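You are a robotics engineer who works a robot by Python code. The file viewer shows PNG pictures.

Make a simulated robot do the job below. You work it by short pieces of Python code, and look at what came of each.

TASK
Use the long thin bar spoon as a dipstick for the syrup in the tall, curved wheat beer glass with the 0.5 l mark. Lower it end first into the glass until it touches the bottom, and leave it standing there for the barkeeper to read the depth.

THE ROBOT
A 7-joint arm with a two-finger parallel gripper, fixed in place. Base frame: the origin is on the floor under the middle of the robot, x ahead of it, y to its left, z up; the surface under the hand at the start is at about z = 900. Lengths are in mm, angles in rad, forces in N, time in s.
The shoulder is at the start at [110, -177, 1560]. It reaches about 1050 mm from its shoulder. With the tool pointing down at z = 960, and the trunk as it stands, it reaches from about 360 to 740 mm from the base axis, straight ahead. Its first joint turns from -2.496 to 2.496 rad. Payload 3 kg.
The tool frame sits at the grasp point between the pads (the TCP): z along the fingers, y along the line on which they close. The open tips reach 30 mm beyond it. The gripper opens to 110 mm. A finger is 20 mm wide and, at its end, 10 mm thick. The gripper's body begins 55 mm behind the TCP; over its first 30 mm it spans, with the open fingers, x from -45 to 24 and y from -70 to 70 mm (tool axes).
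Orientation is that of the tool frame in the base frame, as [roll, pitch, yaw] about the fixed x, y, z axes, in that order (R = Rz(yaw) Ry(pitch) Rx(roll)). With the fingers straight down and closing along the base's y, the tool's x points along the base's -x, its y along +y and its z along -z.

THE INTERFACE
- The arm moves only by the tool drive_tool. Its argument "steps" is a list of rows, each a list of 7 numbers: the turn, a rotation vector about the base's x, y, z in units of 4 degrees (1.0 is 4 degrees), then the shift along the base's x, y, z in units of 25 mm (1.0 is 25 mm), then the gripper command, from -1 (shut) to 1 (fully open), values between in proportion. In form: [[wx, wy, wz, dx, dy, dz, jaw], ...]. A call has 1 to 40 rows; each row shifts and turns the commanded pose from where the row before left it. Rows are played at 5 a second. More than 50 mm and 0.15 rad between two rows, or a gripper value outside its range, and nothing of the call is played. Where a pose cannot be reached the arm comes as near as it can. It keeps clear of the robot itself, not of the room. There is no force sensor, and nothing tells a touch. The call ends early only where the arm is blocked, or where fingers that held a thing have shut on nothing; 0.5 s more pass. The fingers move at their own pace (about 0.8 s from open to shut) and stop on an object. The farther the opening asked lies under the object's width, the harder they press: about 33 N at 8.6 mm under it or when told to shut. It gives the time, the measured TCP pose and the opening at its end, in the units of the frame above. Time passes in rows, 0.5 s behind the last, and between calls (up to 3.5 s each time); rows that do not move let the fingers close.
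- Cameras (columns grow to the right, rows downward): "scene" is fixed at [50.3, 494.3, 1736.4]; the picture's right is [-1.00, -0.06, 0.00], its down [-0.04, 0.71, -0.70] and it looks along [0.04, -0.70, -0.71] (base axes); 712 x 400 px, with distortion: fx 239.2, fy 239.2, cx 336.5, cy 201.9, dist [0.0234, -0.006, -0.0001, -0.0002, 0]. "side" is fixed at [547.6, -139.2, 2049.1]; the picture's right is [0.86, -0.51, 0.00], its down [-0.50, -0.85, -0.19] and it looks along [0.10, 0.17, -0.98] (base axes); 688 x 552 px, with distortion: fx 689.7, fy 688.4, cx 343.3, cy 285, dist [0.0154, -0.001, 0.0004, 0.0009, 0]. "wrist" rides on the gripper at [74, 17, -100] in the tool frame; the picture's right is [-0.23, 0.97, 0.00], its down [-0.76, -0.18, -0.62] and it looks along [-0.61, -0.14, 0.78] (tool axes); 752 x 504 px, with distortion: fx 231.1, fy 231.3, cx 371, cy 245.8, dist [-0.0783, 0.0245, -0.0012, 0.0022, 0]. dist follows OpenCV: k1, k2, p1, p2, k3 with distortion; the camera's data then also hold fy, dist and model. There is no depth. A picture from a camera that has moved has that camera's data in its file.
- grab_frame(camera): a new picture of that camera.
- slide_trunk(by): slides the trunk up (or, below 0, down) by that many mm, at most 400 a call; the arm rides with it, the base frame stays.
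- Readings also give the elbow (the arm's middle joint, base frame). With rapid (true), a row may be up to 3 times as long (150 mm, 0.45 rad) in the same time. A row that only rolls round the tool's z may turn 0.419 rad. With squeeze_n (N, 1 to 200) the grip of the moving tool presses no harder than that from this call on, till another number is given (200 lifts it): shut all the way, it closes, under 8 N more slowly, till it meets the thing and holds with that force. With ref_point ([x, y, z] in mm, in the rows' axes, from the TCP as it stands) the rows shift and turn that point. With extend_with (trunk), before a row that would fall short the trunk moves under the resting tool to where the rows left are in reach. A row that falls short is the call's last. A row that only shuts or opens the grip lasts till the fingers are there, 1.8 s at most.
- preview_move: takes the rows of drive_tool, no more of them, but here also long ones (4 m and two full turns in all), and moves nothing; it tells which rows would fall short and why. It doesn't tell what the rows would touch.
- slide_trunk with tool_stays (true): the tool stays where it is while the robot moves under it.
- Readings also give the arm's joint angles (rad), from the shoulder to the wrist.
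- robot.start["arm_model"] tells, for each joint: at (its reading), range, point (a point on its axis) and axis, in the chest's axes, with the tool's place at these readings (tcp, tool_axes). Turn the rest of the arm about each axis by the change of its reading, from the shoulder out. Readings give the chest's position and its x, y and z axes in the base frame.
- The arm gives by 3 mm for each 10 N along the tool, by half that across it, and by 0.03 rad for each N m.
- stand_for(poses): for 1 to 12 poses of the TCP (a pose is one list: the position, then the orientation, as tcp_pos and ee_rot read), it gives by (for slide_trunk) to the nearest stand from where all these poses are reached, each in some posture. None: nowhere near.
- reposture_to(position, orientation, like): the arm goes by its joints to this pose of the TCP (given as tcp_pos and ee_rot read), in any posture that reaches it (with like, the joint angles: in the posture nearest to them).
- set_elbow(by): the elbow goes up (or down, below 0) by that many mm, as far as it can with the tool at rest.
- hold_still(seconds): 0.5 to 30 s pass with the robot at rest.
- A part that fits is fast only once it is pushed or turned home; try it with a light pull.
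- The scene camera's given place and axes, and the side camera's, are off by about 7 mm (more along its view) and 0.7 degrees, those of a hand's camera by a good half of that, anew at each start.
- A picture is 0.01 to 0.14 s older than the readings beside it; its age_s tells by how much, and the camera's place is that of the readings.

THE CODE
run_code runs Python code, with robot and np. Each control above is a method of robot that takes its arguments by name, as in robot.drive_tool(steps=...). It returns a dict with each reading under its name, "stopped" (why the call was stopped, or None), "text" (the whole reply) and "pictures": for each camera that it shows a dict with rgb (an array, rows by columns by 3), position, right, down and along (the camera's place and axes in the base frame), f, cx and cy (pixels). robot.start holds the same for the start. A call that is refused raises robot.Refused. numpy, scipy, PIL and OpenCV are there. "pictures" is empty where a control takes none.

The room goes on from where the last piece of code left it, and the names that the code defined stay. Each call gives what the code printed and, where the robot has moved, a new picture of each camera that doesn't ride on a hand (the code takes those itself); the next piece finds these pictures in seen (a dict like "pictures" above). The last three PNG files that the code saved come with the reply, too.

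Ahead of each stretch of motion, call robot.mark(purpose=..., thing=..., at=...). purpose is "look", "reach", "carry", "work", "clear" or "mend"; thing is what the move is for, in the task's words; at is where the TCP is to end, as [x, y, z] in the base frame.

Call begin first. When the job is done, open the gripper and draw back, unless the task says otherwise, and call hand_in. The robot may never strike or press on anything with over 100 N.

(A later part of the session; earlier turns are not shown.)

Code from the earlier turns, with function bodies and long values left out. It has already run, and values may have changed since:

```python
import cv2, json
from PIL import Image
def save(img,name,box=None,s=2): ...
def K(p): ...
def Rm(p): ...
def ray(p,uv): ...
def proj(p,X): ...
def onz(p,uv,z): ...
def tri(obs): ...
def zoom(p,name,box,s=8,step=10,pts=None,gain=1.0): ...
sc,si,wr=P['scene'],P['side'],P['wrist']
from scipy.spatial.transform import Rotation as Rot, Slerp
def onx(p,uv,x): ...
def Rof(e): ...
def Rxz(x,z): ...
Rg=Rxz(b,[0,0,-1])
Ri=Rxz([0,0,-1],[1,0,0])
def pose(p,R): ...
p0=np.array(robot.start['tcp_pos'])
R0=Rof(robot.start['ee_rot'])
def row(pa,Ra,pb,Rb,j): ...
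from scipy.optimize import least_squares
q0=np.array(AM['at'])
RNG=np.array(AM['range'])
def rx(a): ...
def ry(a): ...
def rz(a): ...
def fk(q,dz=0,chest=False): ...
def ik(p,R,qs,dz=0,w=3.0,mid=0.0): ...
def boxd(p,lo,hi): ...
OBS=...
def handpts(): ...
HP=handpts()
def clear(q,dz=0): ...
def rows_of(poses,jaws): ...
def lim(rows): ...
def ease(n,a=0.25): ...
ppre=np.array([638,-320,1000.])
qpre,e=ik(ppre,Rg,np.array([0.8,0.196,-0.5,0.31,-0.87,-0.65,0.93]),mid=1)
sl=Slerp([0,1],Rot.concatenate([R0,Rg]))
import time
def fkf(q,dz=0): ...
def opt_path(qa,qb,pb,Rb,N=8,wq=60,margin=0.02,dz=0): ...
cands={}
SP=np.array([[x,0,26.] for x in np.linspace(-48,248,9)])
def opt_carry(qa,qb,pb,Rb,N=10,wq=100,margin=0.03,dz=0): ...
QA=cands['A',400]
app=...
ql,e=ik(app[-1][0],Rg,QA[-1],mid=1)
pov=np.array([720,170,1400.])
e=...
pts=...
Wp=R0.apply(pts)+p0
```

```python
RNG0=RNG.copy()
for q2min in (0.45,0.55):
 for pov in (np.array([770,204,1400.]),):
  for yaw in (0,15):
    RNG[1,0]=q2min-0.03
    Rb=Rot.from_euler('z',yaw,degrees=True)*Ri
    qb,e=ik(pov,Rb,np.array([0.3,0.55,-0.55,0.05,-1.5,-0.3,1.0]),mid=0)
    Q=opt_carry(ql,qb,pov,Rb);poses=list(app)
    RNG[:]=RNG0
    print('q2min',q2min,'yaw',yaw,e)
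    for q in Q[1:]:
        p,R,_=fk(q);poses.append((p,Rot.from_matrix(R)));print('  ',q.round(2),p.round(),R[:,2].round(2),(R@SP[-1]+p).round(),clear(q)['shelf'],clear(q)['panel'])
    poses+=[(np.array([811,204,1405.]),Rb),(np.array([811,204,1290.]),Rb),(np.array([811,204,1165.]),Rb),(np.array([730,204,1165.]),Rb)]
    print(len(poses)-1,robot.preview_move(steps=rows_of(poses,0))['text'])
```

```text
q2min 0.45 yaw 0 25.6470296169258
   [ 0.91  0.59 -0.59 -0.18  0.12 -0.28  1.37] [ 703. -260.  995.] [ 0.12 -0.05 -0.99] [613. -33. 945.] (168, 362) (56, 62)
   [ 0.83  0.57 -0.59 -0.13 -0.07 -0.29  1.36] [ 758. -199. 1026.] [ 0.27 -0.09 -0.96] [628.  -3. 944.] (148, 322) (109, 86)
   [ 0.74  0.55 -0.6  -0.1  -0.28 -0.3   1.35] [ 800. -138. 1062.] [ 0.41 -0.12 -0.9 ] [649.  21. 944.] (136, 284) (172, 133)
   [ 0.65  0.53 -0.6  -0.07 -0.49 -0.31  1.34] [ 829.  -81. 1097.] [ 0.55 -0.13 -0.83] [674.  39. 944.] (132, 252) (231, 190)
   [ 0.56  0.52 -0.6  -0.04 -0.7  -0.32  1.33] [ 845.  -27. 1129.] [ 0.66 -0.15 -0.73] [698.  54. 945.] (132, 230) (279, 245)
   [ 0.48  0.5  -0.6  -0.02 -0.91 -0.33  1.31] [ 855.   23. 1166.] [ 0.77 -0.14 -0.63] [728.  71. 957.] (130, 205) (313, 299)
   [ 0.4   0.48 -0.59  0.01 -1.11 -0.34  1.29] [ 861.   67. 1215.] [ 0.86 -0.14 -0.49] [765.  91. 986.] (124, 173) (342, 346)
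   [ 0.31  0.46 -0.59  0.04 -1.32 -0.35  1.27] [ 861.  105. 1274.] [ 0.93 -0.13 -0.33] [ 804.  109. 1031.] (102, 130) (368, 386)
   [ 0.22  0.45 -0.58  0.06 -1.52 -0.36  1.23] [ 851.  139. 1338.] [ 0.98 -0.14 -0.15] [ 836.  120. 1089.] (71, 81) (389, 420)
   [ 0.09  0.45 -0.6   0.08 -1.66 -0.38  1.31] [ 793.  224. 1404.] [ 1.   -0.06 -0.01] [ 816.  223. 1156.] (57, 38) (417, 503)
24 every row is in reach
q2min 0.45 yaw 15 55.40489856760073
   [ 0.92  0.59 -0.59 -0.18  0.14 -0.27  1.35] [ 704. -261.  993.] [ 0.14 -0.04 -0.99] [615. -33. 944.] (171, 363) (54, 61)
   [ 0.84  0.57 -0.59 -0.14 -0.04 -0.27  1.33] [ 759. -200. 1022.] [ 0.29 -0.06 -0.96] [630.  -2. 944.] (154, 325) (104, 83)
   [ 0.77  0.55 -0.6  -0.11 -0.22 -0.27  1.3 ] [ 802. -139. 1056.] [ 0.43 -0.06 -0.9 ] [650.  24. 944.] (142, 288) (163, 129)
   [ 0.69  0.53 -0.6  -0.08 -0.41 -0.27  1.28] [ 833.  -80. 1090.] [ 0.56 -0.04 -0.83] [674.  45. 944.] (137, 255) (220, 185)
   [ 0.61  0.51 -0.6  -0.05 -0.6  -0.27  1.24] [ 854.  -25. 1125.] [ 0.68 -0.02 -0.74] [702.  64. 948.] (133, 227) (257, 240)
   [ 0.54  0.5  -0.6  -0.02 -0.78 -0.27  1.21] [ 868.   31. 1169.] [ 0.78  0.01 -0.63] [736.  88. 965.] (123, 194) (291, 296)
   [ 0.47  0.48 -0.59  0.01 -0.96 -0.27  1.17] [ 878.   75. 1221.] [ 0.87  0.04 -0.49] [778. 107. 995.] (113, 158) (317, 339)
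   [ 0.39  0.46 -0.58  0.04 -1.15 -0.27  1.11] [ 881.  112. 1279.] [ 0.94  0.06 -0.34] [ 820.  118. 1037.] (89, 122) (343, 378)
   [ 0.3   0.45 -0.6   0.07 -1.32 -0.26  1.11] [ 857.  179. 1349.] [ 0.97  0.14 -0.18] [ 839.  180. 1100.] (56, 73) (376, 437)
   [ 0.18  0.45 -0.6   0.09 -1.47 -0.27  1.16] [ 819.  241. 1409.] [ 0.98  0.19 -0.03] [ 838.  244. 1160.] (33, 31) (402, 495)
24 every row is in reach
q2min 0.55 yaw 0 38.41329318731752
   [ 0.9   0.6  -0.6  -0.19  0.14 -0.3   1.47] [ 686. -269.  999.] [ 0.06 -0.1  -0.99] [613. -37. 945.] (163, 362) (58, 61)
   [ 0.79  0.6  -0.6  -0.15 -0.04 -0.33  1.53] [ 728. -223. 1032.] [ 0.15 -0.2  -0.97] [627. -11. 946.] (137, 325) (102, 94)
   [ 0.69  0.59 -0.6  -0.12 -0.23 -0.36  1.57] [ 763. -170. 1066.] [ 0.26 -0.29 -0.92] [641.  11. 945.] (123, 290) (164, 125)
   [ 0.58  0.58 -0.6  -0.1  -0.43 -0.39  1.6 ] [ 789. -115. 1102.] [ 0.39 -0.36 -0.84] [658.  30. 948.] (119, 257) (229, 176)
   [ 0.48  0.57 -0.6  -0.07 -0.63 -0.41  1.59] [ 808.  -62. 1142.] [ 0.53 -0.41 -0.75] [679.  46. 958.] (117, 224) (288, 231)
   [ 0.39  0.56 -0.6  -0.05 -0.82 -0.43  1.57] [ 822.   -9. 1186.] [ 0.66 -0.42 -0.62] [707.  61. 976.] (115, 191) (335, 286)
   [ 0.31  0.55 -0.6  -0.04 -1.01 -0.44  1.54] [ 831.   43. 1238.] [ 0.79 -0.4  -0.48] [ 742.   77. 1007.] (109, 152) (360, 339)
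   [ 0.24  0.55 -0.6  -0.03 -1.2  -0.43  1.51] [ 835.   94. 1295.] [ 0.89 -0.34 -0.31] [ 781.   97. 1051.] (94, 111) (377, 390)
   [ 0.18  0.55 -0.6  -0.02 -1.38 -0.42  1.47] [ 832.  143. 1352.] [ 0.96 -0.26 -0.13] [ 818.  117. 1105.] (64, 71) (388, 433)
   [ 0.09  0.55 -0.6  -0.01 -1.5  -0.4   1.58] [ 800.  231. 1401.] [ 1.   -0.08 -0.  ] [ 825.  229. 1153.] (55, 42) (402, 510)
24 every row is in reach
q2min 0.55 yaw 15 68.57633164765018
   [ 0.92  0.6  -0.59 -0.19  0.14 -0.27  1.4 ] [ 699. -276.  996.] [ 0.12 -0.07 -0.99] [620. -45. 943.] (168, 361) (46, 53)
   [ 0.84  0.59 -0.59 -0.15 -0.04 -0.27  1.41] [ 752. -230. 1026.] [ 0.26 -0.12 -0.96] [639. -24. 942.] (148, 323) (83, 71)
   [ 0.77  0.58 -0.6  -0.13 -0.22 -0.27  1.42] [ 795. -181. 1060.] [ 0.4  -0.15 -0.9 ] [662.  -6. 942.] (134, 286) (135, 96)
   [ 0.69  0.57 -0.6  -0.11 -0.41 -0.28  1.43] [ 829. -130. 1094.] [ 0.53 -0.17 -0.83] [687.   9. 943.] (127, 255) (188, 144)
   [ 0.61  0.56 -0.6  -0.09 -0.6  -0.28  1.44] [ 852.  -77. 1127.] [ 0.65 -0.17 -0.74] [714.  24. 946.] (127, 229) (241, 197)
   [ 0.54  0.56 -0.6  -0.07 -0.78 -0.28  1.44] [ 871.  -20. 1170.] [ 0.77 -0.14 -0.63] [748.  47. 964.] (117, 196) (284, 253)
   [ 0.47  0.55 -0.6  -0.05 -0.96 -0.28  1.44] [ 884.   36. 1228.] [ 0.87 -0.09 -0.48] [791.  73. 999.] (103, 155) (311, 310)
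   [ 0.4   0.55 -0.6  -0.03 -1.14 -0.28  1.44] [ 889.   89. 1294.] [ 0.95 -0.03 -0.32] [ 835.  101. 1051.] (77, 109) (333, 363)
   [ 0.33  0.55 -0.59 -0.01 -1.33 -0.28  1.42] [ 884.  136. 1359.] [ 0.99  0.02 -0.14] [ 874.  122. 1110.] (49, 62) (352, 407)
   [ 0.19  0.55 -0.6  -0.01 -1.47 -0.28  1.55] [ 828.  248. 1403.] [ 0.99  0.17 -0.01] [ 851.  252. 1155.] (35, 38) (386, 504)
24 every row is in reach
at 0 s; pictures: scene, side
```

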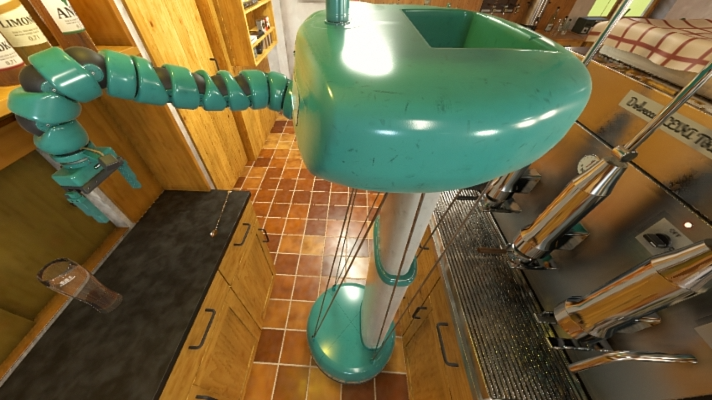

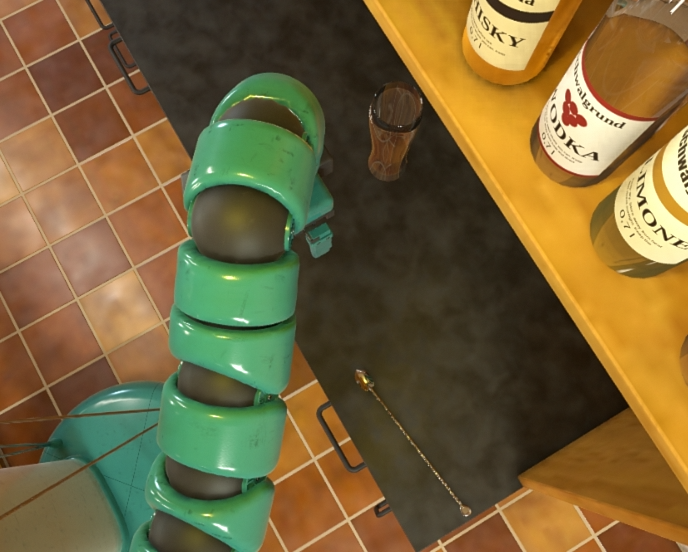

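```python
from scipy.interpolate import CubicSpline
from scipy.spatial.transform import RotationSpline
def smooth(kn,n,a=0.25):
    ps=np.array([k[0] for k in kn],float);Rs=Rot.concatenate([k[1] for k in kn])
    d=np.linalg.norm(np.diff(ps,axis=0),axis=1)+np.array([150*(Rs[i+1]*Rs[i].inv()).magnitude() for i in range(len(kn)-1)])
    s=np.r_[0,np.cumsum(d)]/d.sum();cs=CubicSpline(s,ps,bc_type='natural');rs=RotationSpline(s,Rs)
    return [(cs(t),rs(t)) for t in np.clip(ease(n,a),0,1)]
def jaw(mm): return mm/55.-1
ppre=np.array([641,-322,985.])
kn=app[:8]+[(ppre,Rg)]
poses=smooth(kn,20)
rows=rows_of(poses,np.interp(np.arange(20),[4,15],[1,jaw(36)]))
pv=robot.preview_move(steps=rows)['text'];print(lim(rows),pv)
if pv.startswith('every'):
    robot.mark(purpose='reach',thing='bar spoon',at=ppre.tolist())
    r=robot.drive_tool(steps=rows);print(r['text'])
    w1=robot.grab_frame(camera='wrist')['pictures']['wrist'];r1=r
    save(w1['rgb'],'a.png',s=2)
```

```text
(np.float64(37.27493614056795), np.float64(0.10368113718679559)) every row is in reach
time: 4.7
tcp_pos: [638.6, -321.4, 983.3]
ee_rot: [-3.137, 0.002, 1.709]
opening: 36.2
joint angles: [0.998, 0.637, -0.616, -0.237, 0.454, -0.265, 1.319]
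elbow: [498.8, -303.6, 1386.5]
joints allow a turn about the tool's z of: [1.745, -4.363]
trunk travel left (down, up): [-867.0, 23.0]
chest position: [2.7, -4.0, 1475.0]
chest axes: [[1.0, 0.0, -0.002], [0.0, 1.0, 0.0021], [0.002, -0.0021, 1.0]]
at 5 s; pictures: scene, side, a.png
```

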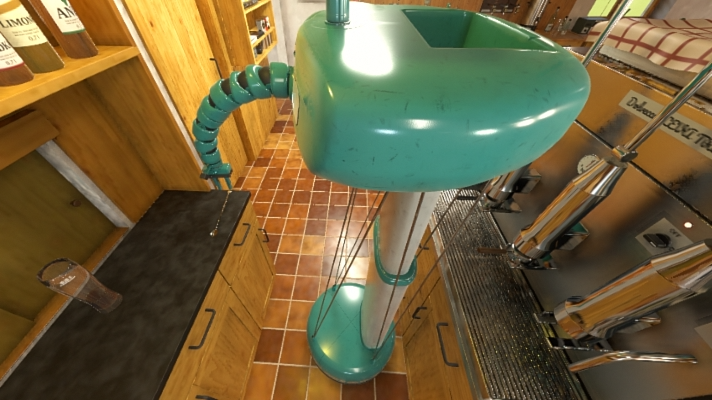

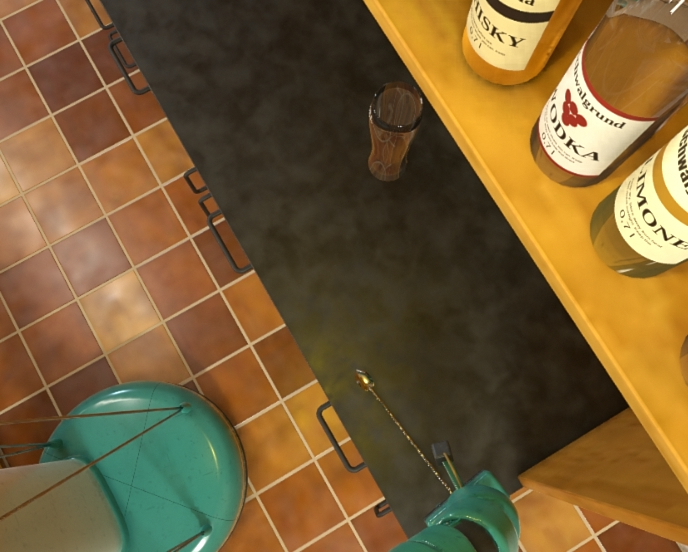

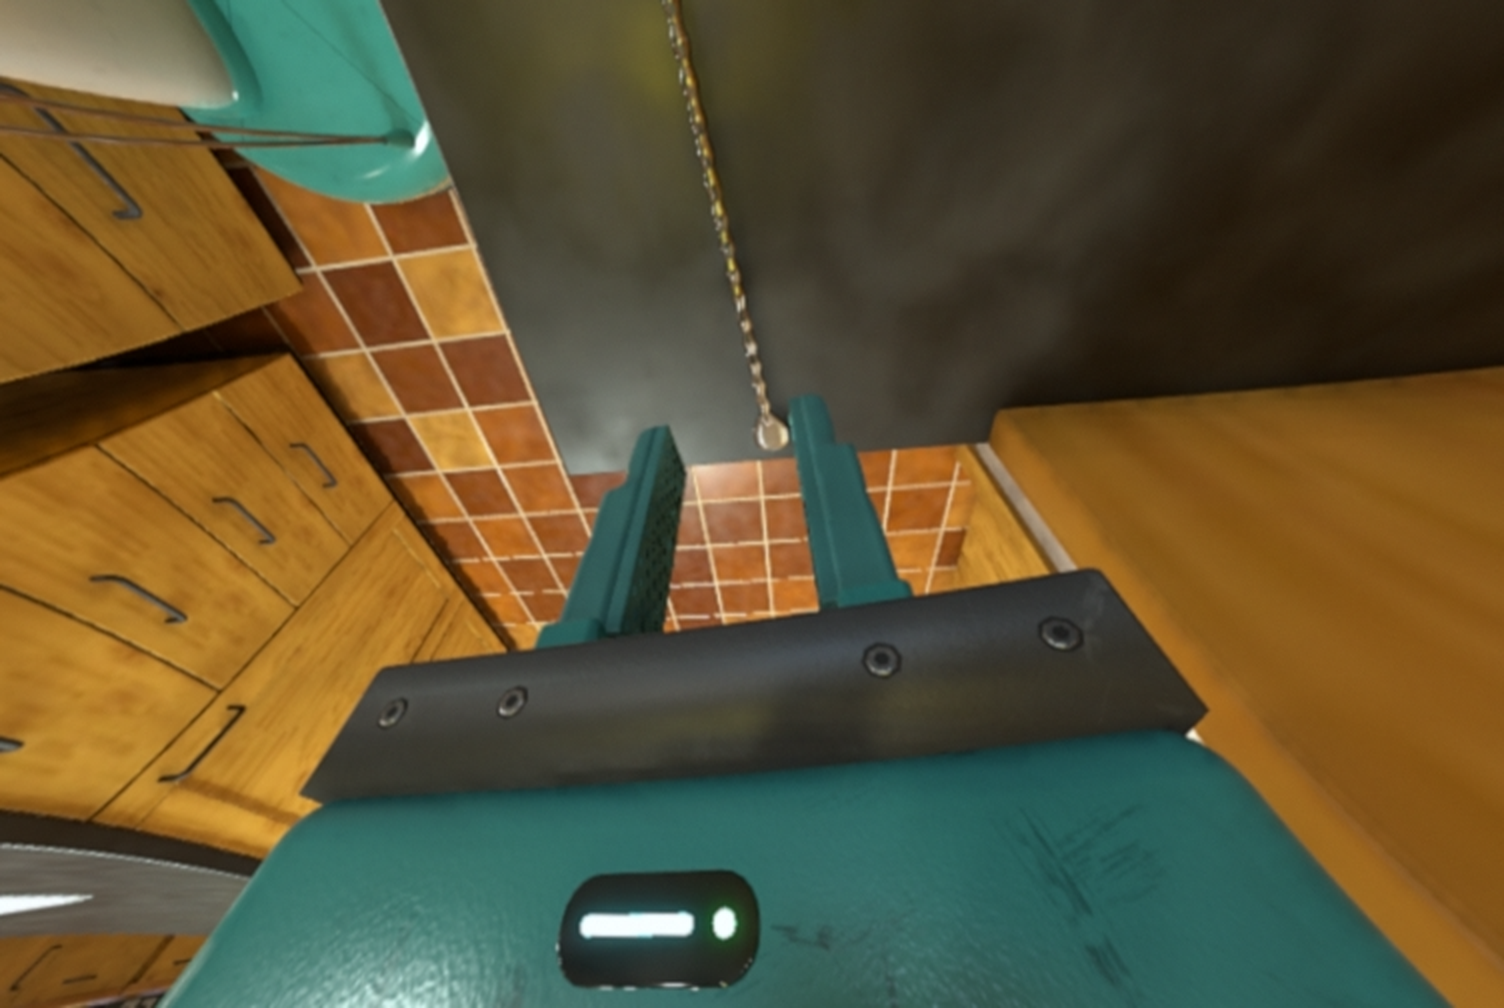

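```python
sc1,si1=seen['scene'],seen['side']
def avg(cam,n=6):
    L=[robot.grab_frame(camera=cam)['pictures'][cam] for _ in range(n)]
    p=dict(L[-1]);p['rgb']=np.mean([l['rgb'] for l in L],0).round().astype(np.uint8);return p
print(w1['position'],sc1['position'],si1['position'])
zoom(w1,'a.png',(270,170,440,260),8,gain=1.4)
zoom(wr,'b.png',(195,205,315,275),10,gain=1.4)
zoom(w1,'c.png',(430,170,560,260),8,gain=1.2)
```

```text
[ 646.4 -245.2 1083.7] [  50.3  494.3 1736.4] [ 547.6 -139.2 2049.1]
at 5 s; pictures: a.png, b.png, c.png
```

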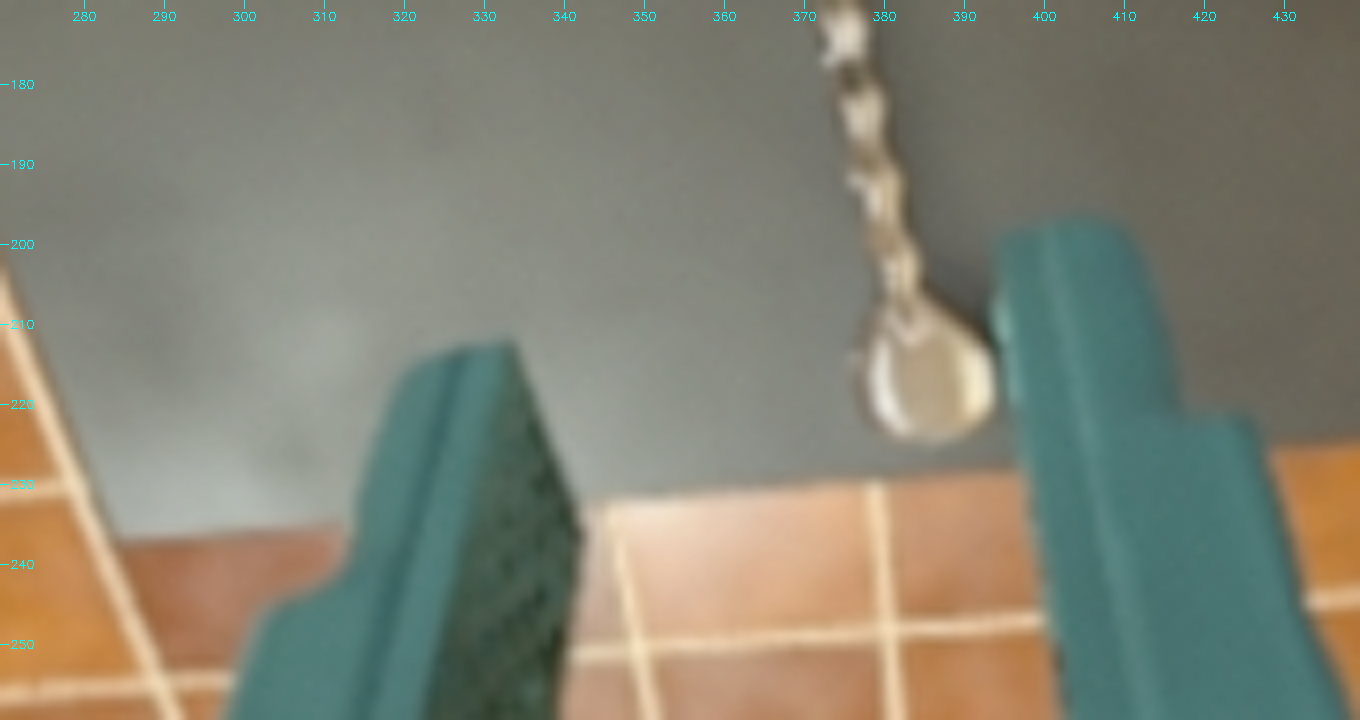

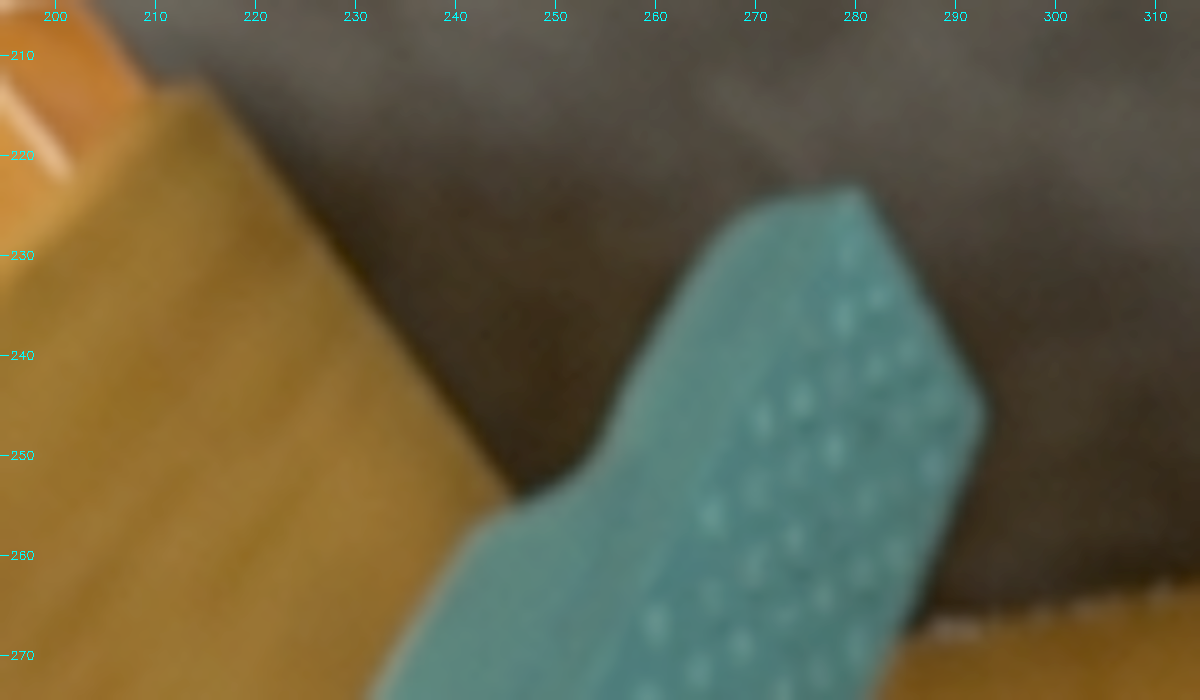

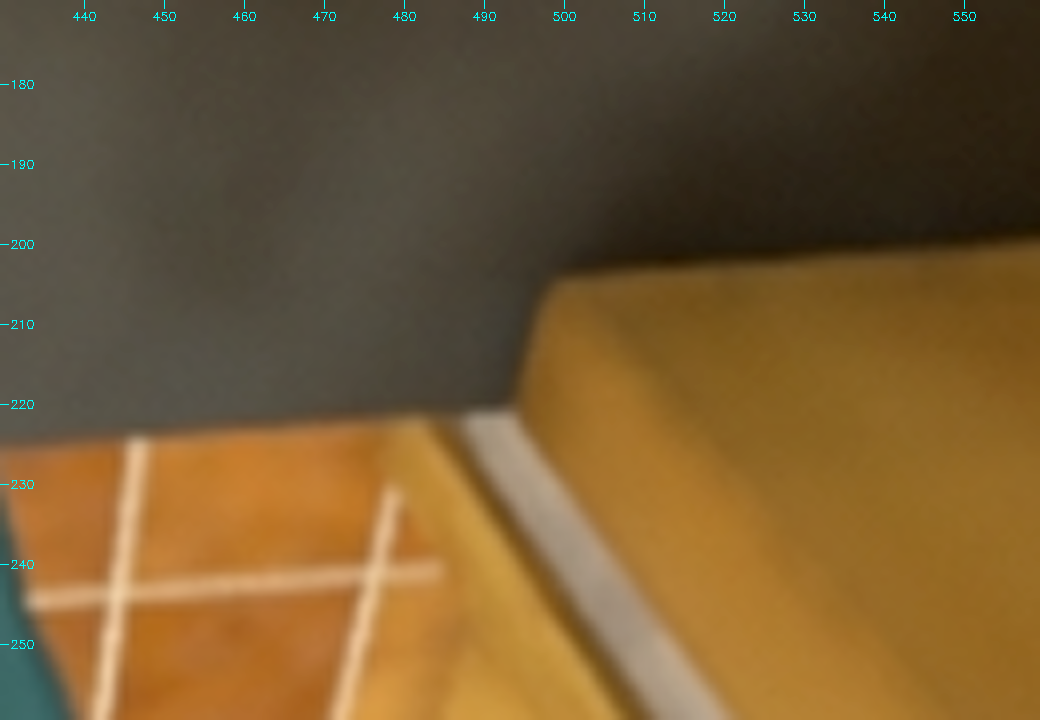

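```python
def rect(p,z,xr,yr,res):
    xs=np.arange(*xr,res);ys=np.arange(*yr,res);X,Y=np.meshgrid(xs,ys)
    Pw=np.c_[X.ravel(),Y.ravel(),np.full(X.size,z)].astype(float)
    uv=projf(p,Pw).reshape(*X.shape,2).astype(np.float32)
    return cv2.remap(p['rgb'],uv[...,0],uv[...,1],cv2.INTER_LINEAR)
def projf(p,X):
    c=(np.atleast_2d(X)-p['position'])@Rm(p).T;z=np.maximum(c[:,2],1e-3)
    x=c[:,0]/z;y=c[:,1]/z;k1,k2,p1,p2,k3=p['dist'];r2=x*x+y*y;f=1+k1*r2+k2*r2*r2
    return np.c_[p['f']*(x*f+2*p1*x*y+p2*(r2+2*x*x))+p['cx'],p['fy']*(y*f+p1*(r2+2*y*y)+2*p2*x*y)+p['cy']]
ims=[rect(p,0,(-300,1000),(-1600,1400),3) for p in (sc1,si1,wr,w1)]
Image.fromarray(np.hstack(ims)).save('a.png')
```

```text
at 5 s; pictures: a.png
```

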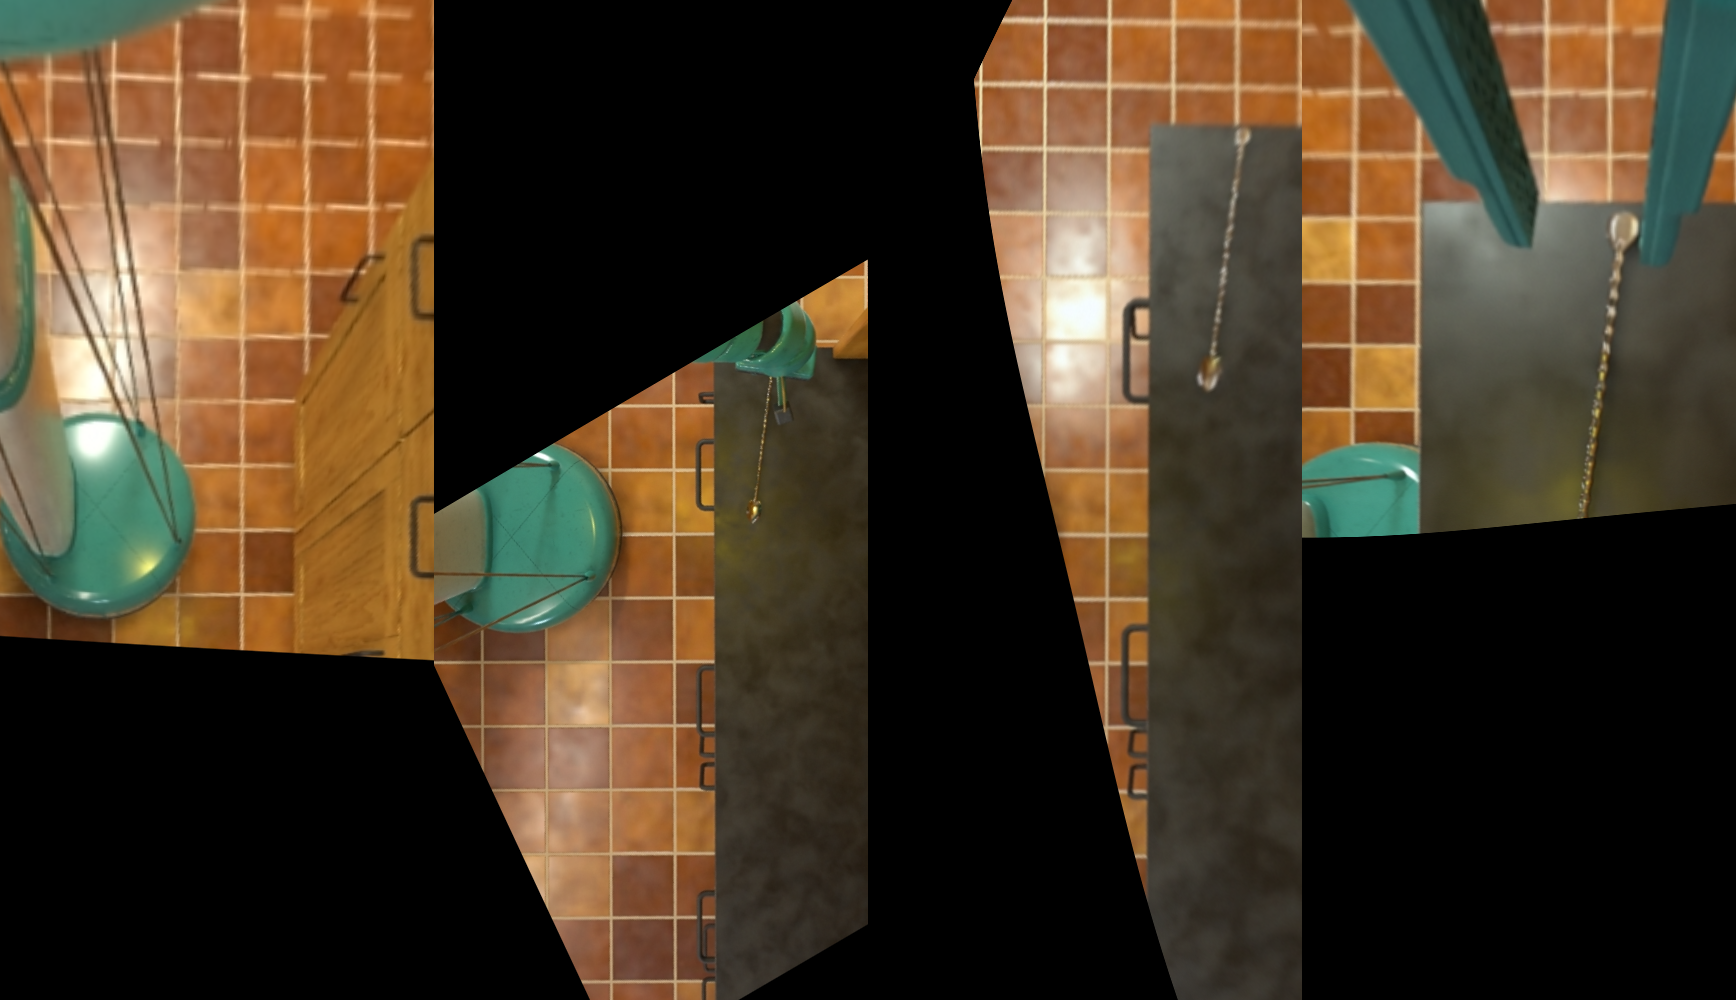

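```python
from scipy.ndimage import map_coordinates, gaussian_filter1d
def samp(p,Pw):
    uv=projf(p,Pw.reshape(-1,3));H,W_=p['rgb'].shape[:2]
    if uv[:,0].min()<1 or uv[:,1].min()<1 or uv[:,0].max()>W_-2 or uv[:,1].max()>H-2: return None
    return np.stack([map_coordinates(p['rgb'][...,c].astype(float),[uv[:,1],uv[:,0]],order=1) for c in range(3)],-1).reshape(*Pw.shape[:-1],3)
def grid_obs(p):
    out=[];ts=np.arange(-50,50.1,1.);al=np.linspace(-55,55,23)
    for ax in (0,1):
        for i in range(-2,5):
            for j in range(-9,8):
                c=np.array([231+192*i,-1+192*j,0.]);c[1-ax]+=96
                Pw=np.tile(c,(len(ts),len(al),1));Pw[...,ax]+=ts[:,None];Pw[...,1-ax]+=al[None]
                s=samp(p,Pw)
                if s is None: continue
                if ((s[...,0]>s[...,1]+6)&(s[...,0]>85)).mean()<.985: continue
                pr=gaussian_filter1d(s[...,2].mean(1),1.5);k=pr.argmax()
                if k<22 or k>78: continue
                base=max(pr[k-20],pr[k+20])
                if pr[k]-base<35: continue
                w=np.maximum(pr[k-15:k+16]-(base+pr[k])/2,0);t=(w*ts[k-15:k+16]).sum()/w.sum()
                c2=c.copy();c2[ax]+=t;uv=projf(p,c2)[0]
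                e=np.zeros(3);e[1-ax]=1;d=projf(p,c2+e)[0]-uv;d/=np.linalg.norm(d);e=np.zeros(3);e[ax]=1;g=projf(p,c2+e)[0]-uv
                out.append((ax,(i,j)[ax],uv,abs(d[0]*g[1]-d[1]*g[0])))
    return out
V={'sc':(sc1,0),'si':(si1,1),'w0':(wr,2),'w1':(w1,2)}
TP={'w0':(p0,R0),'w1':(np.array(r1['tcp_pos']),Rof(r1['ee_rot']))}
G={k:grid_obs(v[0]) for k,v in V.items()};print({k:len(v) for k,v in G.items()})
def nrm(p,uv):
    n=cv2.undistortPointsIter(np.array(uv,float).reshape(-1,1,2),K(p),np.array(p['dist']),None,None,(3,100,1e-9))[:,0];return np.c_[n,np.ones(len(n))]
def corr(p,d,extra=None):
    R=Rot.from_matrix(Rm(p).T).as_matrix();q=dict(p);q['position']=p['position']+R@d[:3]
    R=R@Rot.from_rotvec(d[3:6]/1000).as_matrix()
    if extra is not None: R=Rot.from_rotvec(extra/1000).as_matrix()@R
    q['right'],q['down'],q['along']=R.T;return q
PTS={'knob':{'sc':(229.3,191),'si':(465.3,510.3),'w0':(188,178.3),'w1':(385.6,216.2)},
'neck':{'sc':(215.3,229.5),'si':(369,388),'w0':(269,138)},
'tip':{'sc':(211,236.5),'si':(355.8,369),'w0':(285,131.5)},
'corner':{'sc':(249.8,191),'si':(417,552),'w0':(152.3,136.5),'w1':(284.3,237.2)},
'panel':{'sc':(209.8,191.4),'si':(518.5,475.5),'w0':(214.8,212.4),'w1':(498.5,203.8)},
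'rim':{'sc':(53.5,268.8),'si':(397.5,103.5),'w0':(460.5,261.5)}}
# (view, pose key, x sign, y, uv)
FING=[('w0','w0',1,-55.05,(280.7,222.8)),('w0','w0',-1,-55.05,(293.4,245.3)),('w0','w0',1,55.05,(456.1,185.5)),
('w1','w1',1,-18.1,(333.7,211.7)),('w1','w1',-1,-18.1,(342.6,235.5)),('w1','w1',1,18.1,(393.9,198.7)),
('sc','w0',1,-55.05,(139.2,187.8)),('sc','w0',-1,-55.05,(132,187.5))]
def solve():
    names=list(PTS);wv=[k for k in V if V[k][1]==2]
    X0=[tri([(V[k][0],uv) for k,uv in PTS[n].items()])[0] for n in names]
    GN={k:nrm(V[k][0],[g[2] for g in G[k]]) for k in G if len(G[k])}
    def un(x):
        D=x[:18].reshape(3,6);g=x[18:22];fg=x[22:24];E=dict(zip(wv,x[24:24+3*len(wv)].reshape(-1,3)));X=dict(zip(names,x[24+3*len(wv):].reshape(-1,3)))
        return D,g,fg,E,X,{k:corr(v[0],D[v[1]],E.get(k)) for k,v in V.items()}
    def f(x,vb=False):
        D,g,fg,E,X,C=un(x);r=[(D/np.array([[5,5,8,8,8,8]]*2+[[2.5,2.5,4,5,5,5]])).ravel(),[(fg[0]-10)/.5,(fg[1]-30)/.5],np.ravel(list(E.values()))/1.0]
        for k in GN:
            d=GN[k]@Rm(C[k]);o=C[k]['position'];Q=o+d*(-o[2]/d[:,2:3]);Q=Q@rz(g[3]/1000)
            e=np.array([(Q[n,a]-g[a]-g[2]*i)*s for n,(a,i,uv,s) in enumerate(G[k])]);r.append(e/.25)
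            if vb:print(k,'grid rms',e.std().round(2))
        for n in names:
            for k,uv in PTS[n].items():
                e=projf(C[k],X[n])[0]-uv;r.append(e/.5)
                if vb and abs(e).max()>.7:print(n,k,e)
        r.append([(X['corner'][2]-X['panel'][2])/.5])
        for k,t,sx,y,uv in FING:
            e=projf(C[k],TP[t][1].apply([sx*fg[0],y,fg[1]])+TP[t][0])[0]-uv;r.append(e/.5)
            if vb:print('f',k,e)
        return np.concatenate(r)
    x0=np.r_[np.zeros(18),231,-1,192,0,10,30,np.zeros(3*len(wv)),np.ravel(X0)]
    s=least_squares(f,x0,loss='soft_l1',f_scale=2);f(s.x,True)
    sd=np.sqrt(np.diag(np.linalg.inv(s.jac.T@s.jac)));D,g,fg,E,X,C=un(s.x)
    print(D,sd[:18].reshape(3,6),g,fg,E,sep='\n')
    for n,sx in zip(names,sd[24+3*len(wv):].reshape(-1,3)):print(n,X[n],sx)
    return D,X,C
D,X,C=solve()
```

```text
{'sc': 48, 'si': 24, 'w0': 34, 'w1': 25}
sc grid rms 0.17
si grid rms 0.13
w0 grid rms 0.09
w1 grid rms 0.13
neck w0 [ 0.008 -0.919]
tip sc [ 0.959 -0.39 ]
tip si [ 0.529 -0.735]
f w0 [0.079 0.751]
f w0 [0.089 0.462]
f w0 [-0.127  0.219]
f w1 [ 0.226 -0.61 ]
f w1 [ 0.713 -0.258]
f w1 [-2.086 -0.222]
f sc [-0.335  0.289]
f sc [-0.097  0.312]
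[[-10.38    4.145   2.468  -7.343   1.685   0.888]
 [  2.45   -3.206   4.053   3.002   2.129  -0.616]
 [  2.588  -5.162   4.353  -9.456  -2.816   5.17 ]]
[[2.27  1.86  1.686 0.911 1.388 1.909]
 [1.571 1.263 1.832 0.841 1.184 1.755]
 [0.213 0.365 0.613 0.933 1.409 1.555]]
[238.822   6.442 191.513  -2.206]
[ 9.502 29.796]
{'w0': array([ 0.199, -0.687, -0.605]), 'w1': array([0.346, 0.284, 0.373])}
knob [ 651.34  -354.425  900.859] [0.469 1.287 2.036]
neck [ 618.601 -112.572  907.058] [0.893 0.999 2.683]
tip [616.152 -74.428 908.151] [0.863 1.065 3.037]
corner [ 551.486 -369.725  897.54 ] [0.683 0.936 1.291]
panel [ 752.606 -353.029  897.398] [0.768 0.978 1.319]
rim [ 846.455  208.233 1129.386] [1.455 0.873 1.752]
at 5 s; pictures: none, as the robot has not moved
```

```python
def solve(sf=1.0,vbs=True):
    names=list(PTS);wv=[k for k in V if V[k][1]==2]
    X0=[tri([(V[k][0],uv) for k,uv in PTS[n].items()])[0] for n in names]
    GN={k:nrm(V[k][0],[g[2] for g in G[k]]) for k in G if len(G[k])}
    o0=25+6*len(wv)
    def un(x):
        D=x[:18].reshape(3,6);g=x[18:22];fg=x[22:25];E=dict(zip(wv,x[25:o0].reshape(-1,6)));X=dict(zip(names,x[o0:].reshape(-1,3)))
        C={k:corr(v[0],D[v[1]],E[k][:3] if k in E else None) for k,v in V.items()}
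        for k in E:C[k]['position']=C[k]['position']+E[k][3:]
        return D,g,fg,E,X,C
    def f(x,vb=False):
        D,g,fg,E,X,C=un(x);r=[(D/np.array([[5,5,8,8,8,8]]*2+[[2.5,2.5,4,5,5,5]])).ravel(),[(fg[0]-10)/sf,(fg[1]-30)/sf,fg[2]/1.5],(np.array(list(E.values()))/[1,1,1,.3,.3,.3]).ravel()]
        for k in GN:
            d=GN[k]@Rm(C[k]);o=C[k]['position'];Q=o+d*(-o[2]/d[:,2:3]);Q=Q@rz(g[3]/1000)
            e=np.array([(Q[n,a]-g[a]-g[2]*i)*s for n,(a,i,uv,s) in enumerate(G[k])]);r.append(e/.2)
            if vb:print(k,'grid rms',e.std().round(2))
        for n in names:
            for k,uv in PTS[n].items():
                e=projf(C[k],X[n])[0]-uv;r.append(e/.5)
                if vb and abs(e).max()>.7:print(n,k,e)
        r.append([(X['corner'][2]-X['panel'][2])/.5])
        for k,t,sx,y,uv in FING:
            e=projf(corr(V[k][0],D[V[k][1]]),TP[t][1].apply([sx*fg[0],y+np.sign(y)*fg[2],fg[1]])+TP[t][0])[0]-uv;r.append(e/.5)
            if vb:print('f',k,e)
        return np.concatenate(r)
    x0=np.r_[np.zeros(18),231,-1,192,0,10,30,0,np.zeros(6*len(wv)),np.ravel(X0)]
    s=least_squares(f,x0,loss='soft_l1',f_scale=2);f(s.x,vbs)
    sd=np.sqrt(np.diag(np.linalg.inv(s.jac.T@s.jac)));D,g,fg,E,X,C=un(s.x)
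    print(D,sd[:18].reshape(3,6),g,fg,E,sep='\n')
    for n,sx in zip(names,sd[o0:].reshape(-1,3)):print(n,X[n],sx)
    return D,X,C
D,X,C=solve()
def stem(p,rows_,u0,hw=9):
    out=[];g=p['rgb'].astype(float)
    for v in rows_:
        u=int(round(u0(v)));seg=g[v-4:v+5,u-hw:u+hw+1];bg=np.linspace(seg[:,:2].mean(1),seg[:,-2:].mean(1),2*hw+1,axis=1)
        w=np.clip(np.abs(seg-bg).sum(2)-15,0,50).sum(0);out.append(((w*np.arange(u-hw,u+hw+1)).sum()/w.sum(),v))
    return out
S=stem(w1,range(8,200,12),lambda v:335+v*47.5/205)
for z in (900,903):
    Q=np.array([onz(C['w1'],uv,z) for uv in S]);c=np.polyfit(Q[:,1],Q[:,0],1);print(z,c,np.polyval(c,-322),np.degrees(np.arctan(c[0])),(np.polyval(c,Q[:,1])-Q[:,0]).std())
```

```text
sc grid rms 0.16
si grid rms 0.13
w0 grid rms 0.09
w1 grid rms 0.13
neck w0 [ 0.081 -0.968]
tip sc [ 0.834 -0.476]
f w0 [0.233 0.582]
f w0 [0.112 0.287]
f w0 [0.396 0.591]
f w1 [-0.476 -0.568]
f w1 [-0.037 -0.289]
f w1 [-0.532 -0.534]
f sc [-0.166  0.323]
f sc [0.02 0.33]
[[-6.745  2.279  1.384 -7.586 -0.457 -1.176]
 [ 2.225 -3.646  2.278  2.928  1.021 -3.56 ]
 [ 2.194 -4.859  1.913 -9.337 -0.973  2.913]]
[[2.299 1.894 1.834 0.894 1.52  1.885]
 [1.552 1.2   2.122 0.756 1.144 1.964]
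 [0.254 0.61  1.018 0.892 1.513 1.644]]
[236.891   5.42  191.737   0.854]
[ 9.637 29.859  1.011]
{'w0': array([ 0.584, -0.482, -0.53 , -0.071,  0.134,  0.   ]), 'w1': array([ 0.11 ,  0.43 ,  0.47 ,  0.053, -0.076, -0.077])}
knob [ 651.377 -353.777  902.132] [0.561 1.361 2.137]
neck [ 617.722 -112.041  908.765] [0.936 1.034 2.803]
tip [615.186 -73.924 909.875] [0.914 1.075 3.089]
corner [ 551.374 -369.232  899.228] [0.741 1.014 1.477]
panel [ 752.781 -351.79   899.105] [0.831 1.104 1.504]
rim [ 844.841  209.47  1131.034] [1.521 0.97  1.917]
900 [ -0.141 601.492] 646.9622740559557 -8.0377704231896 0.32154801439957686
903 [ -0.141 601.711] 647.1814359974976 -8.037770423189528 0.31616175377870614
at 5 s; pictures: none, as the robot has not moved
```

```python
def cur(r): return np.array(r['tcp_pos']),Rof(r['ee_rot'])
b=np.array([-0.141,1,0]);Rg=Rxz(b,[0,0,-1])
pc,Rc=cur(r1);tg=np.array([647.1,-322,938.])
poses=smooth([(pc,Rc),(np.array([645,-321.9,960.]),Rg),(tg,Rg)],6)
rows=rows_of(poses,jaw(24))
pv=robot.preview_move(steps=rows)['text'];print(pv)
if pv.startswith('every'):
    robot.mark(purpose='reach',thing='bar spoon',at=[647.1,-322,930])
    r2=robot.drive_tool(steps=rows);print(r2['text'])
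    w2=robot.grab_frame(camera='wrist')['pictures']['wrist']
    save(w2['rgb'],'a.png',s=2)
    c2=corr(w2,D[2]);pp=projf(c2,np.array([X['corner'],X['knob'],X['panel']]));print(pp)
    zoom(w2,'b.png',(250,180,430,295),8,gain=1.4)
    zoom(w2,'c.png',(480,200,580,280),8,gain=1.4)
```

```text
every row is in reach
time: 7.0
tcp_pos: [647.1, -321.5, 940.2]
ee_rot: [3.137, 0.0, 1.707]
opening: 23.9
joint angles: [0.96, 0.564, -0.527, -0.209, 0.143, -0.264, 1.426]
elbow: [504.4, -317.1, 1345.0]
joints allow a turn about the tool's z of: [1.745, -4.538]
trunk travel left (down, up): [-867.0, 23.0]
chest position: [2.6, -4.0, 1475.5]
chest axes: [[1.0, 0.0, -0.002], [0.0, 1.0, 0.0021], [0.002, -0.0021, 1.0]]
[[259.687 268.877]
 [376.824 247.948]
 [512.484 232.665]]
at 7 s; pictures: scene, side, a.png, b.png, c.png
```

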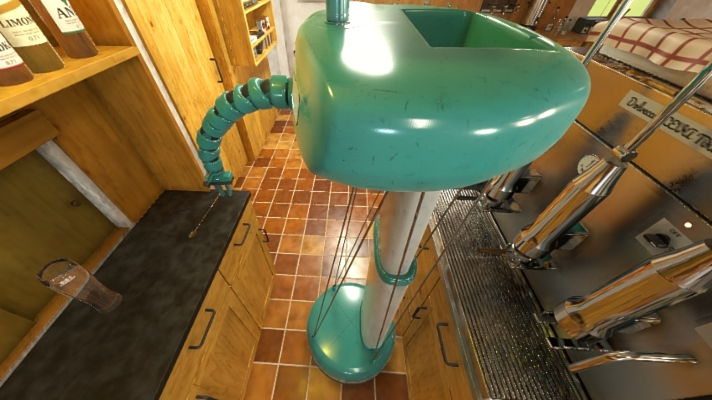

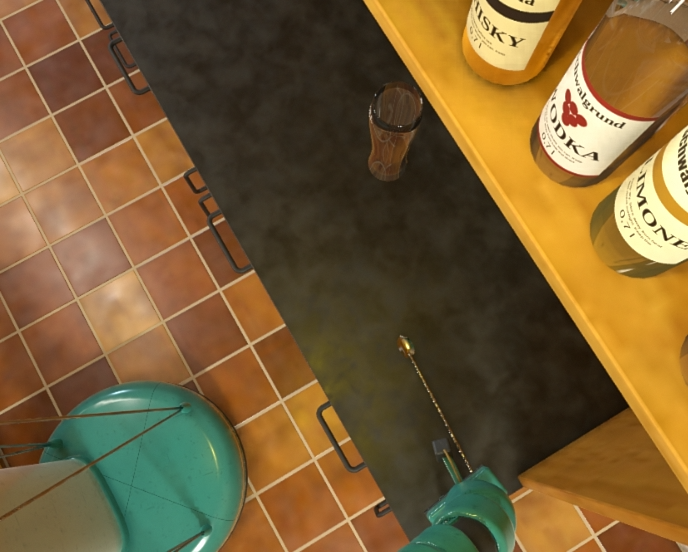

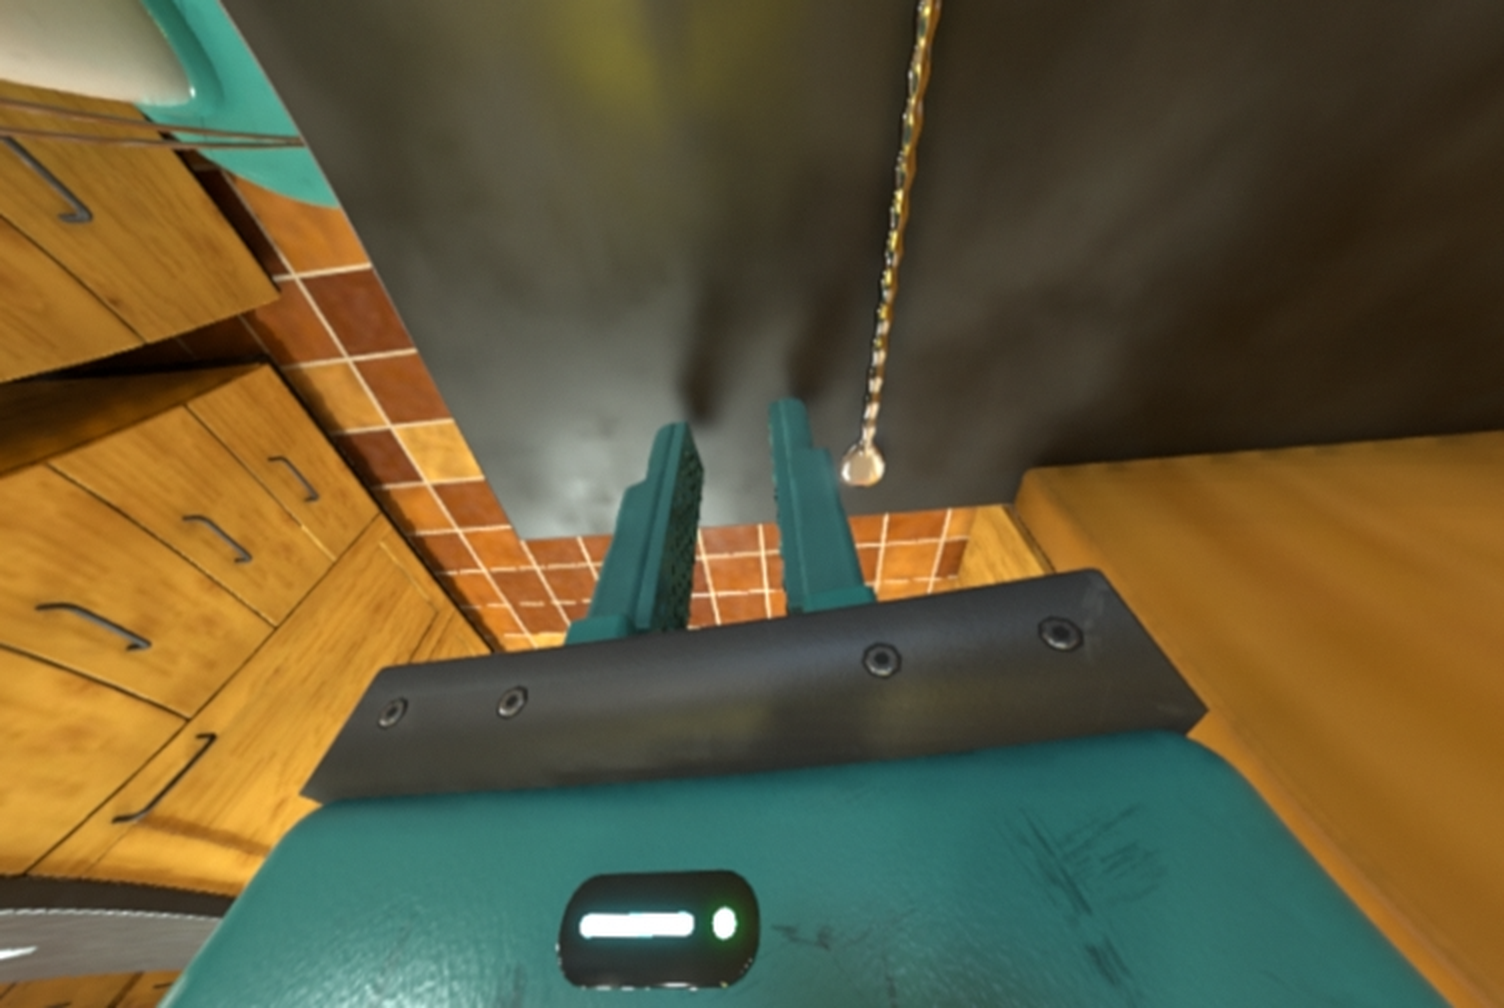

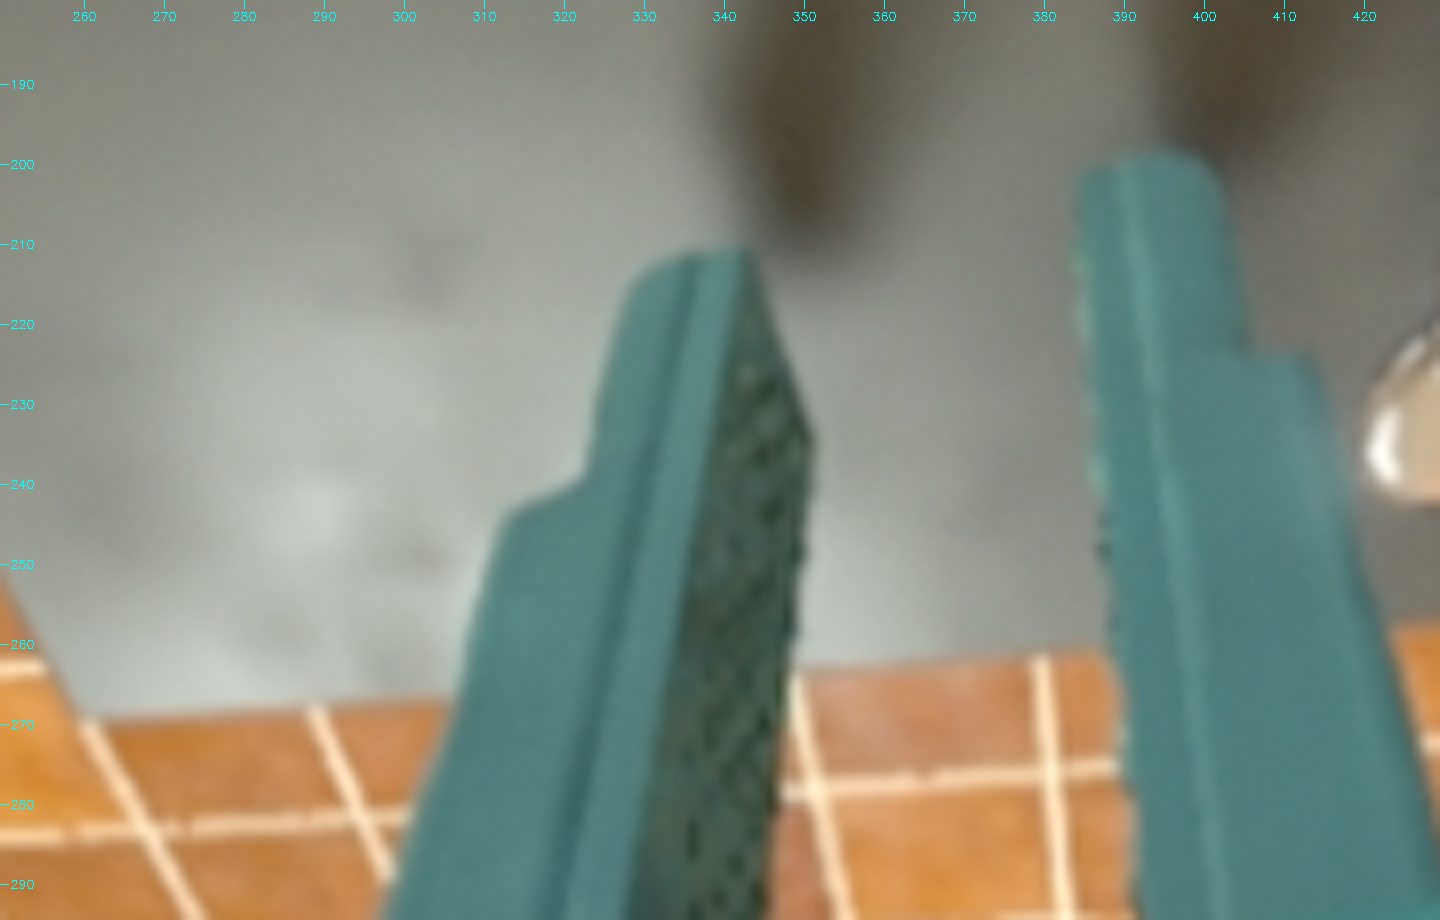

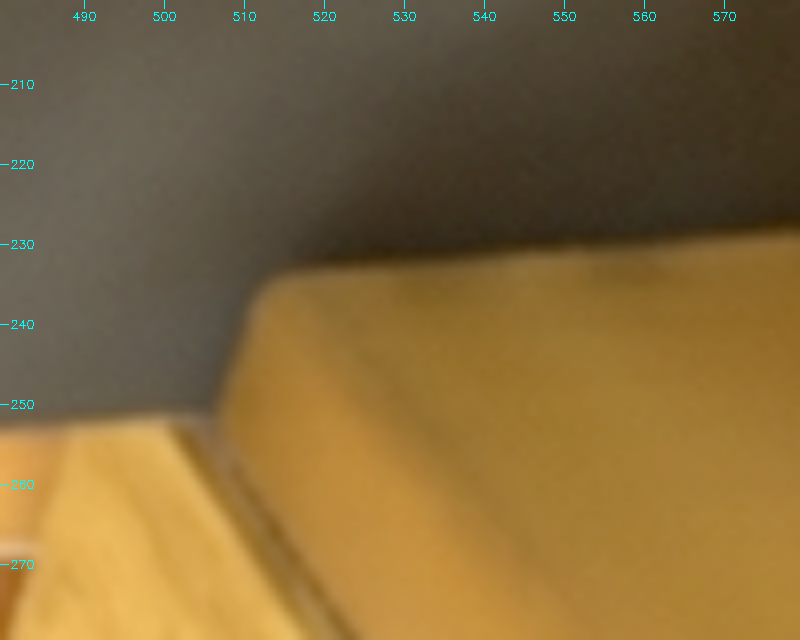

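```python
sc2,si2=seen['scene'],seen['side']
w2b=robot.grab_frame(camera='wrist')['pictures']['wrist'];si2b=robot.grab_frame(camera='side')['pictures']['side']
print('change',(np.abs(w2b['rgb'].astype(int)-w2['rgb']).max(2)>40).sum(),(np.abs(si2b['rgb'].astype(int)-si2['rgb']).max(2)>40).sum(),
 'glass',(np.abs(si2b['rgb'].astype(int)-si['rgb'])[70:195,350:440].max(2)>40).sum())
V['w2']=(w2,2);TP['w2']=cur(r2);G['w2']=grid_obs(w2)
PTS['corner']['w2']=(260,269.7);PTS['panel']['w2']=(512.3,233.3)
FING+=[('w2','w2',1,-11.95,(343.2,210.1)),('w2','w2',-1,-11.95,(351.6,233.8)),('w2','w2',1,11.95,(383.8,200.8))]
D,X,C=solve(vbs=False)
zoom(w2b,'a.png',(390,0,510,260),4,step=20,gain=1.3)
zoom(si2b,'b.png',(380,325,490,480),6,gain=1.4)
zoom(sc2,'c.png',(175,170,255,250),12,gain=1.4)
```

```text
change 0 0 glass 0
[[-7.117  2.371  1.533 -7.557 -0.149 -1.206]
 [ 2.532 -3.465  2.577  2.874  0.845 -3.338]
 [ 2.034 -5.056  2.235 -9.147 -0.637  2.839]]
[[2.243 1.858 1.8   0.852 1.457 1.863]
 [1.516 1.183 2.039 0.739 1.123 1.91 ]
 [0.219 0.598 0.954 0.774 1.432 1.608]]
[236.716   5.393 191.712   0.67 ]
[ 9.537 29.884  0.908]
{'w0': array([ 0.287, -0.452, -0.963, -0.06 ,  0.131,  0.024]), 'w1': array([-0.119,  0.791,  0.043,  0.108, -0.164, -0.019]), 'w2': array([ 0.24 , -0.59 ,  0.831, -0.052,  0.095, -0.076])}
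knob [ 651.245 -353.95   901.786] [0.52  1.292 2.099]
neck [ 617.675 -112.231  908.509] [0.906 0.998 2.778]
tip [615.132 -74.119 909.572] [0.885 1.046 3.069]
corner [ 551.425 -369.603  898.979] [0.68  0.85  1.283]
panel [ 752.65  -351.959  898.866] [0.707 0.958 1.319]
rim [ 844.953  209.267 1130.587] [1.485 0.956 1.881]
at 7 s; pictures: a.png, b.png, c.png
```

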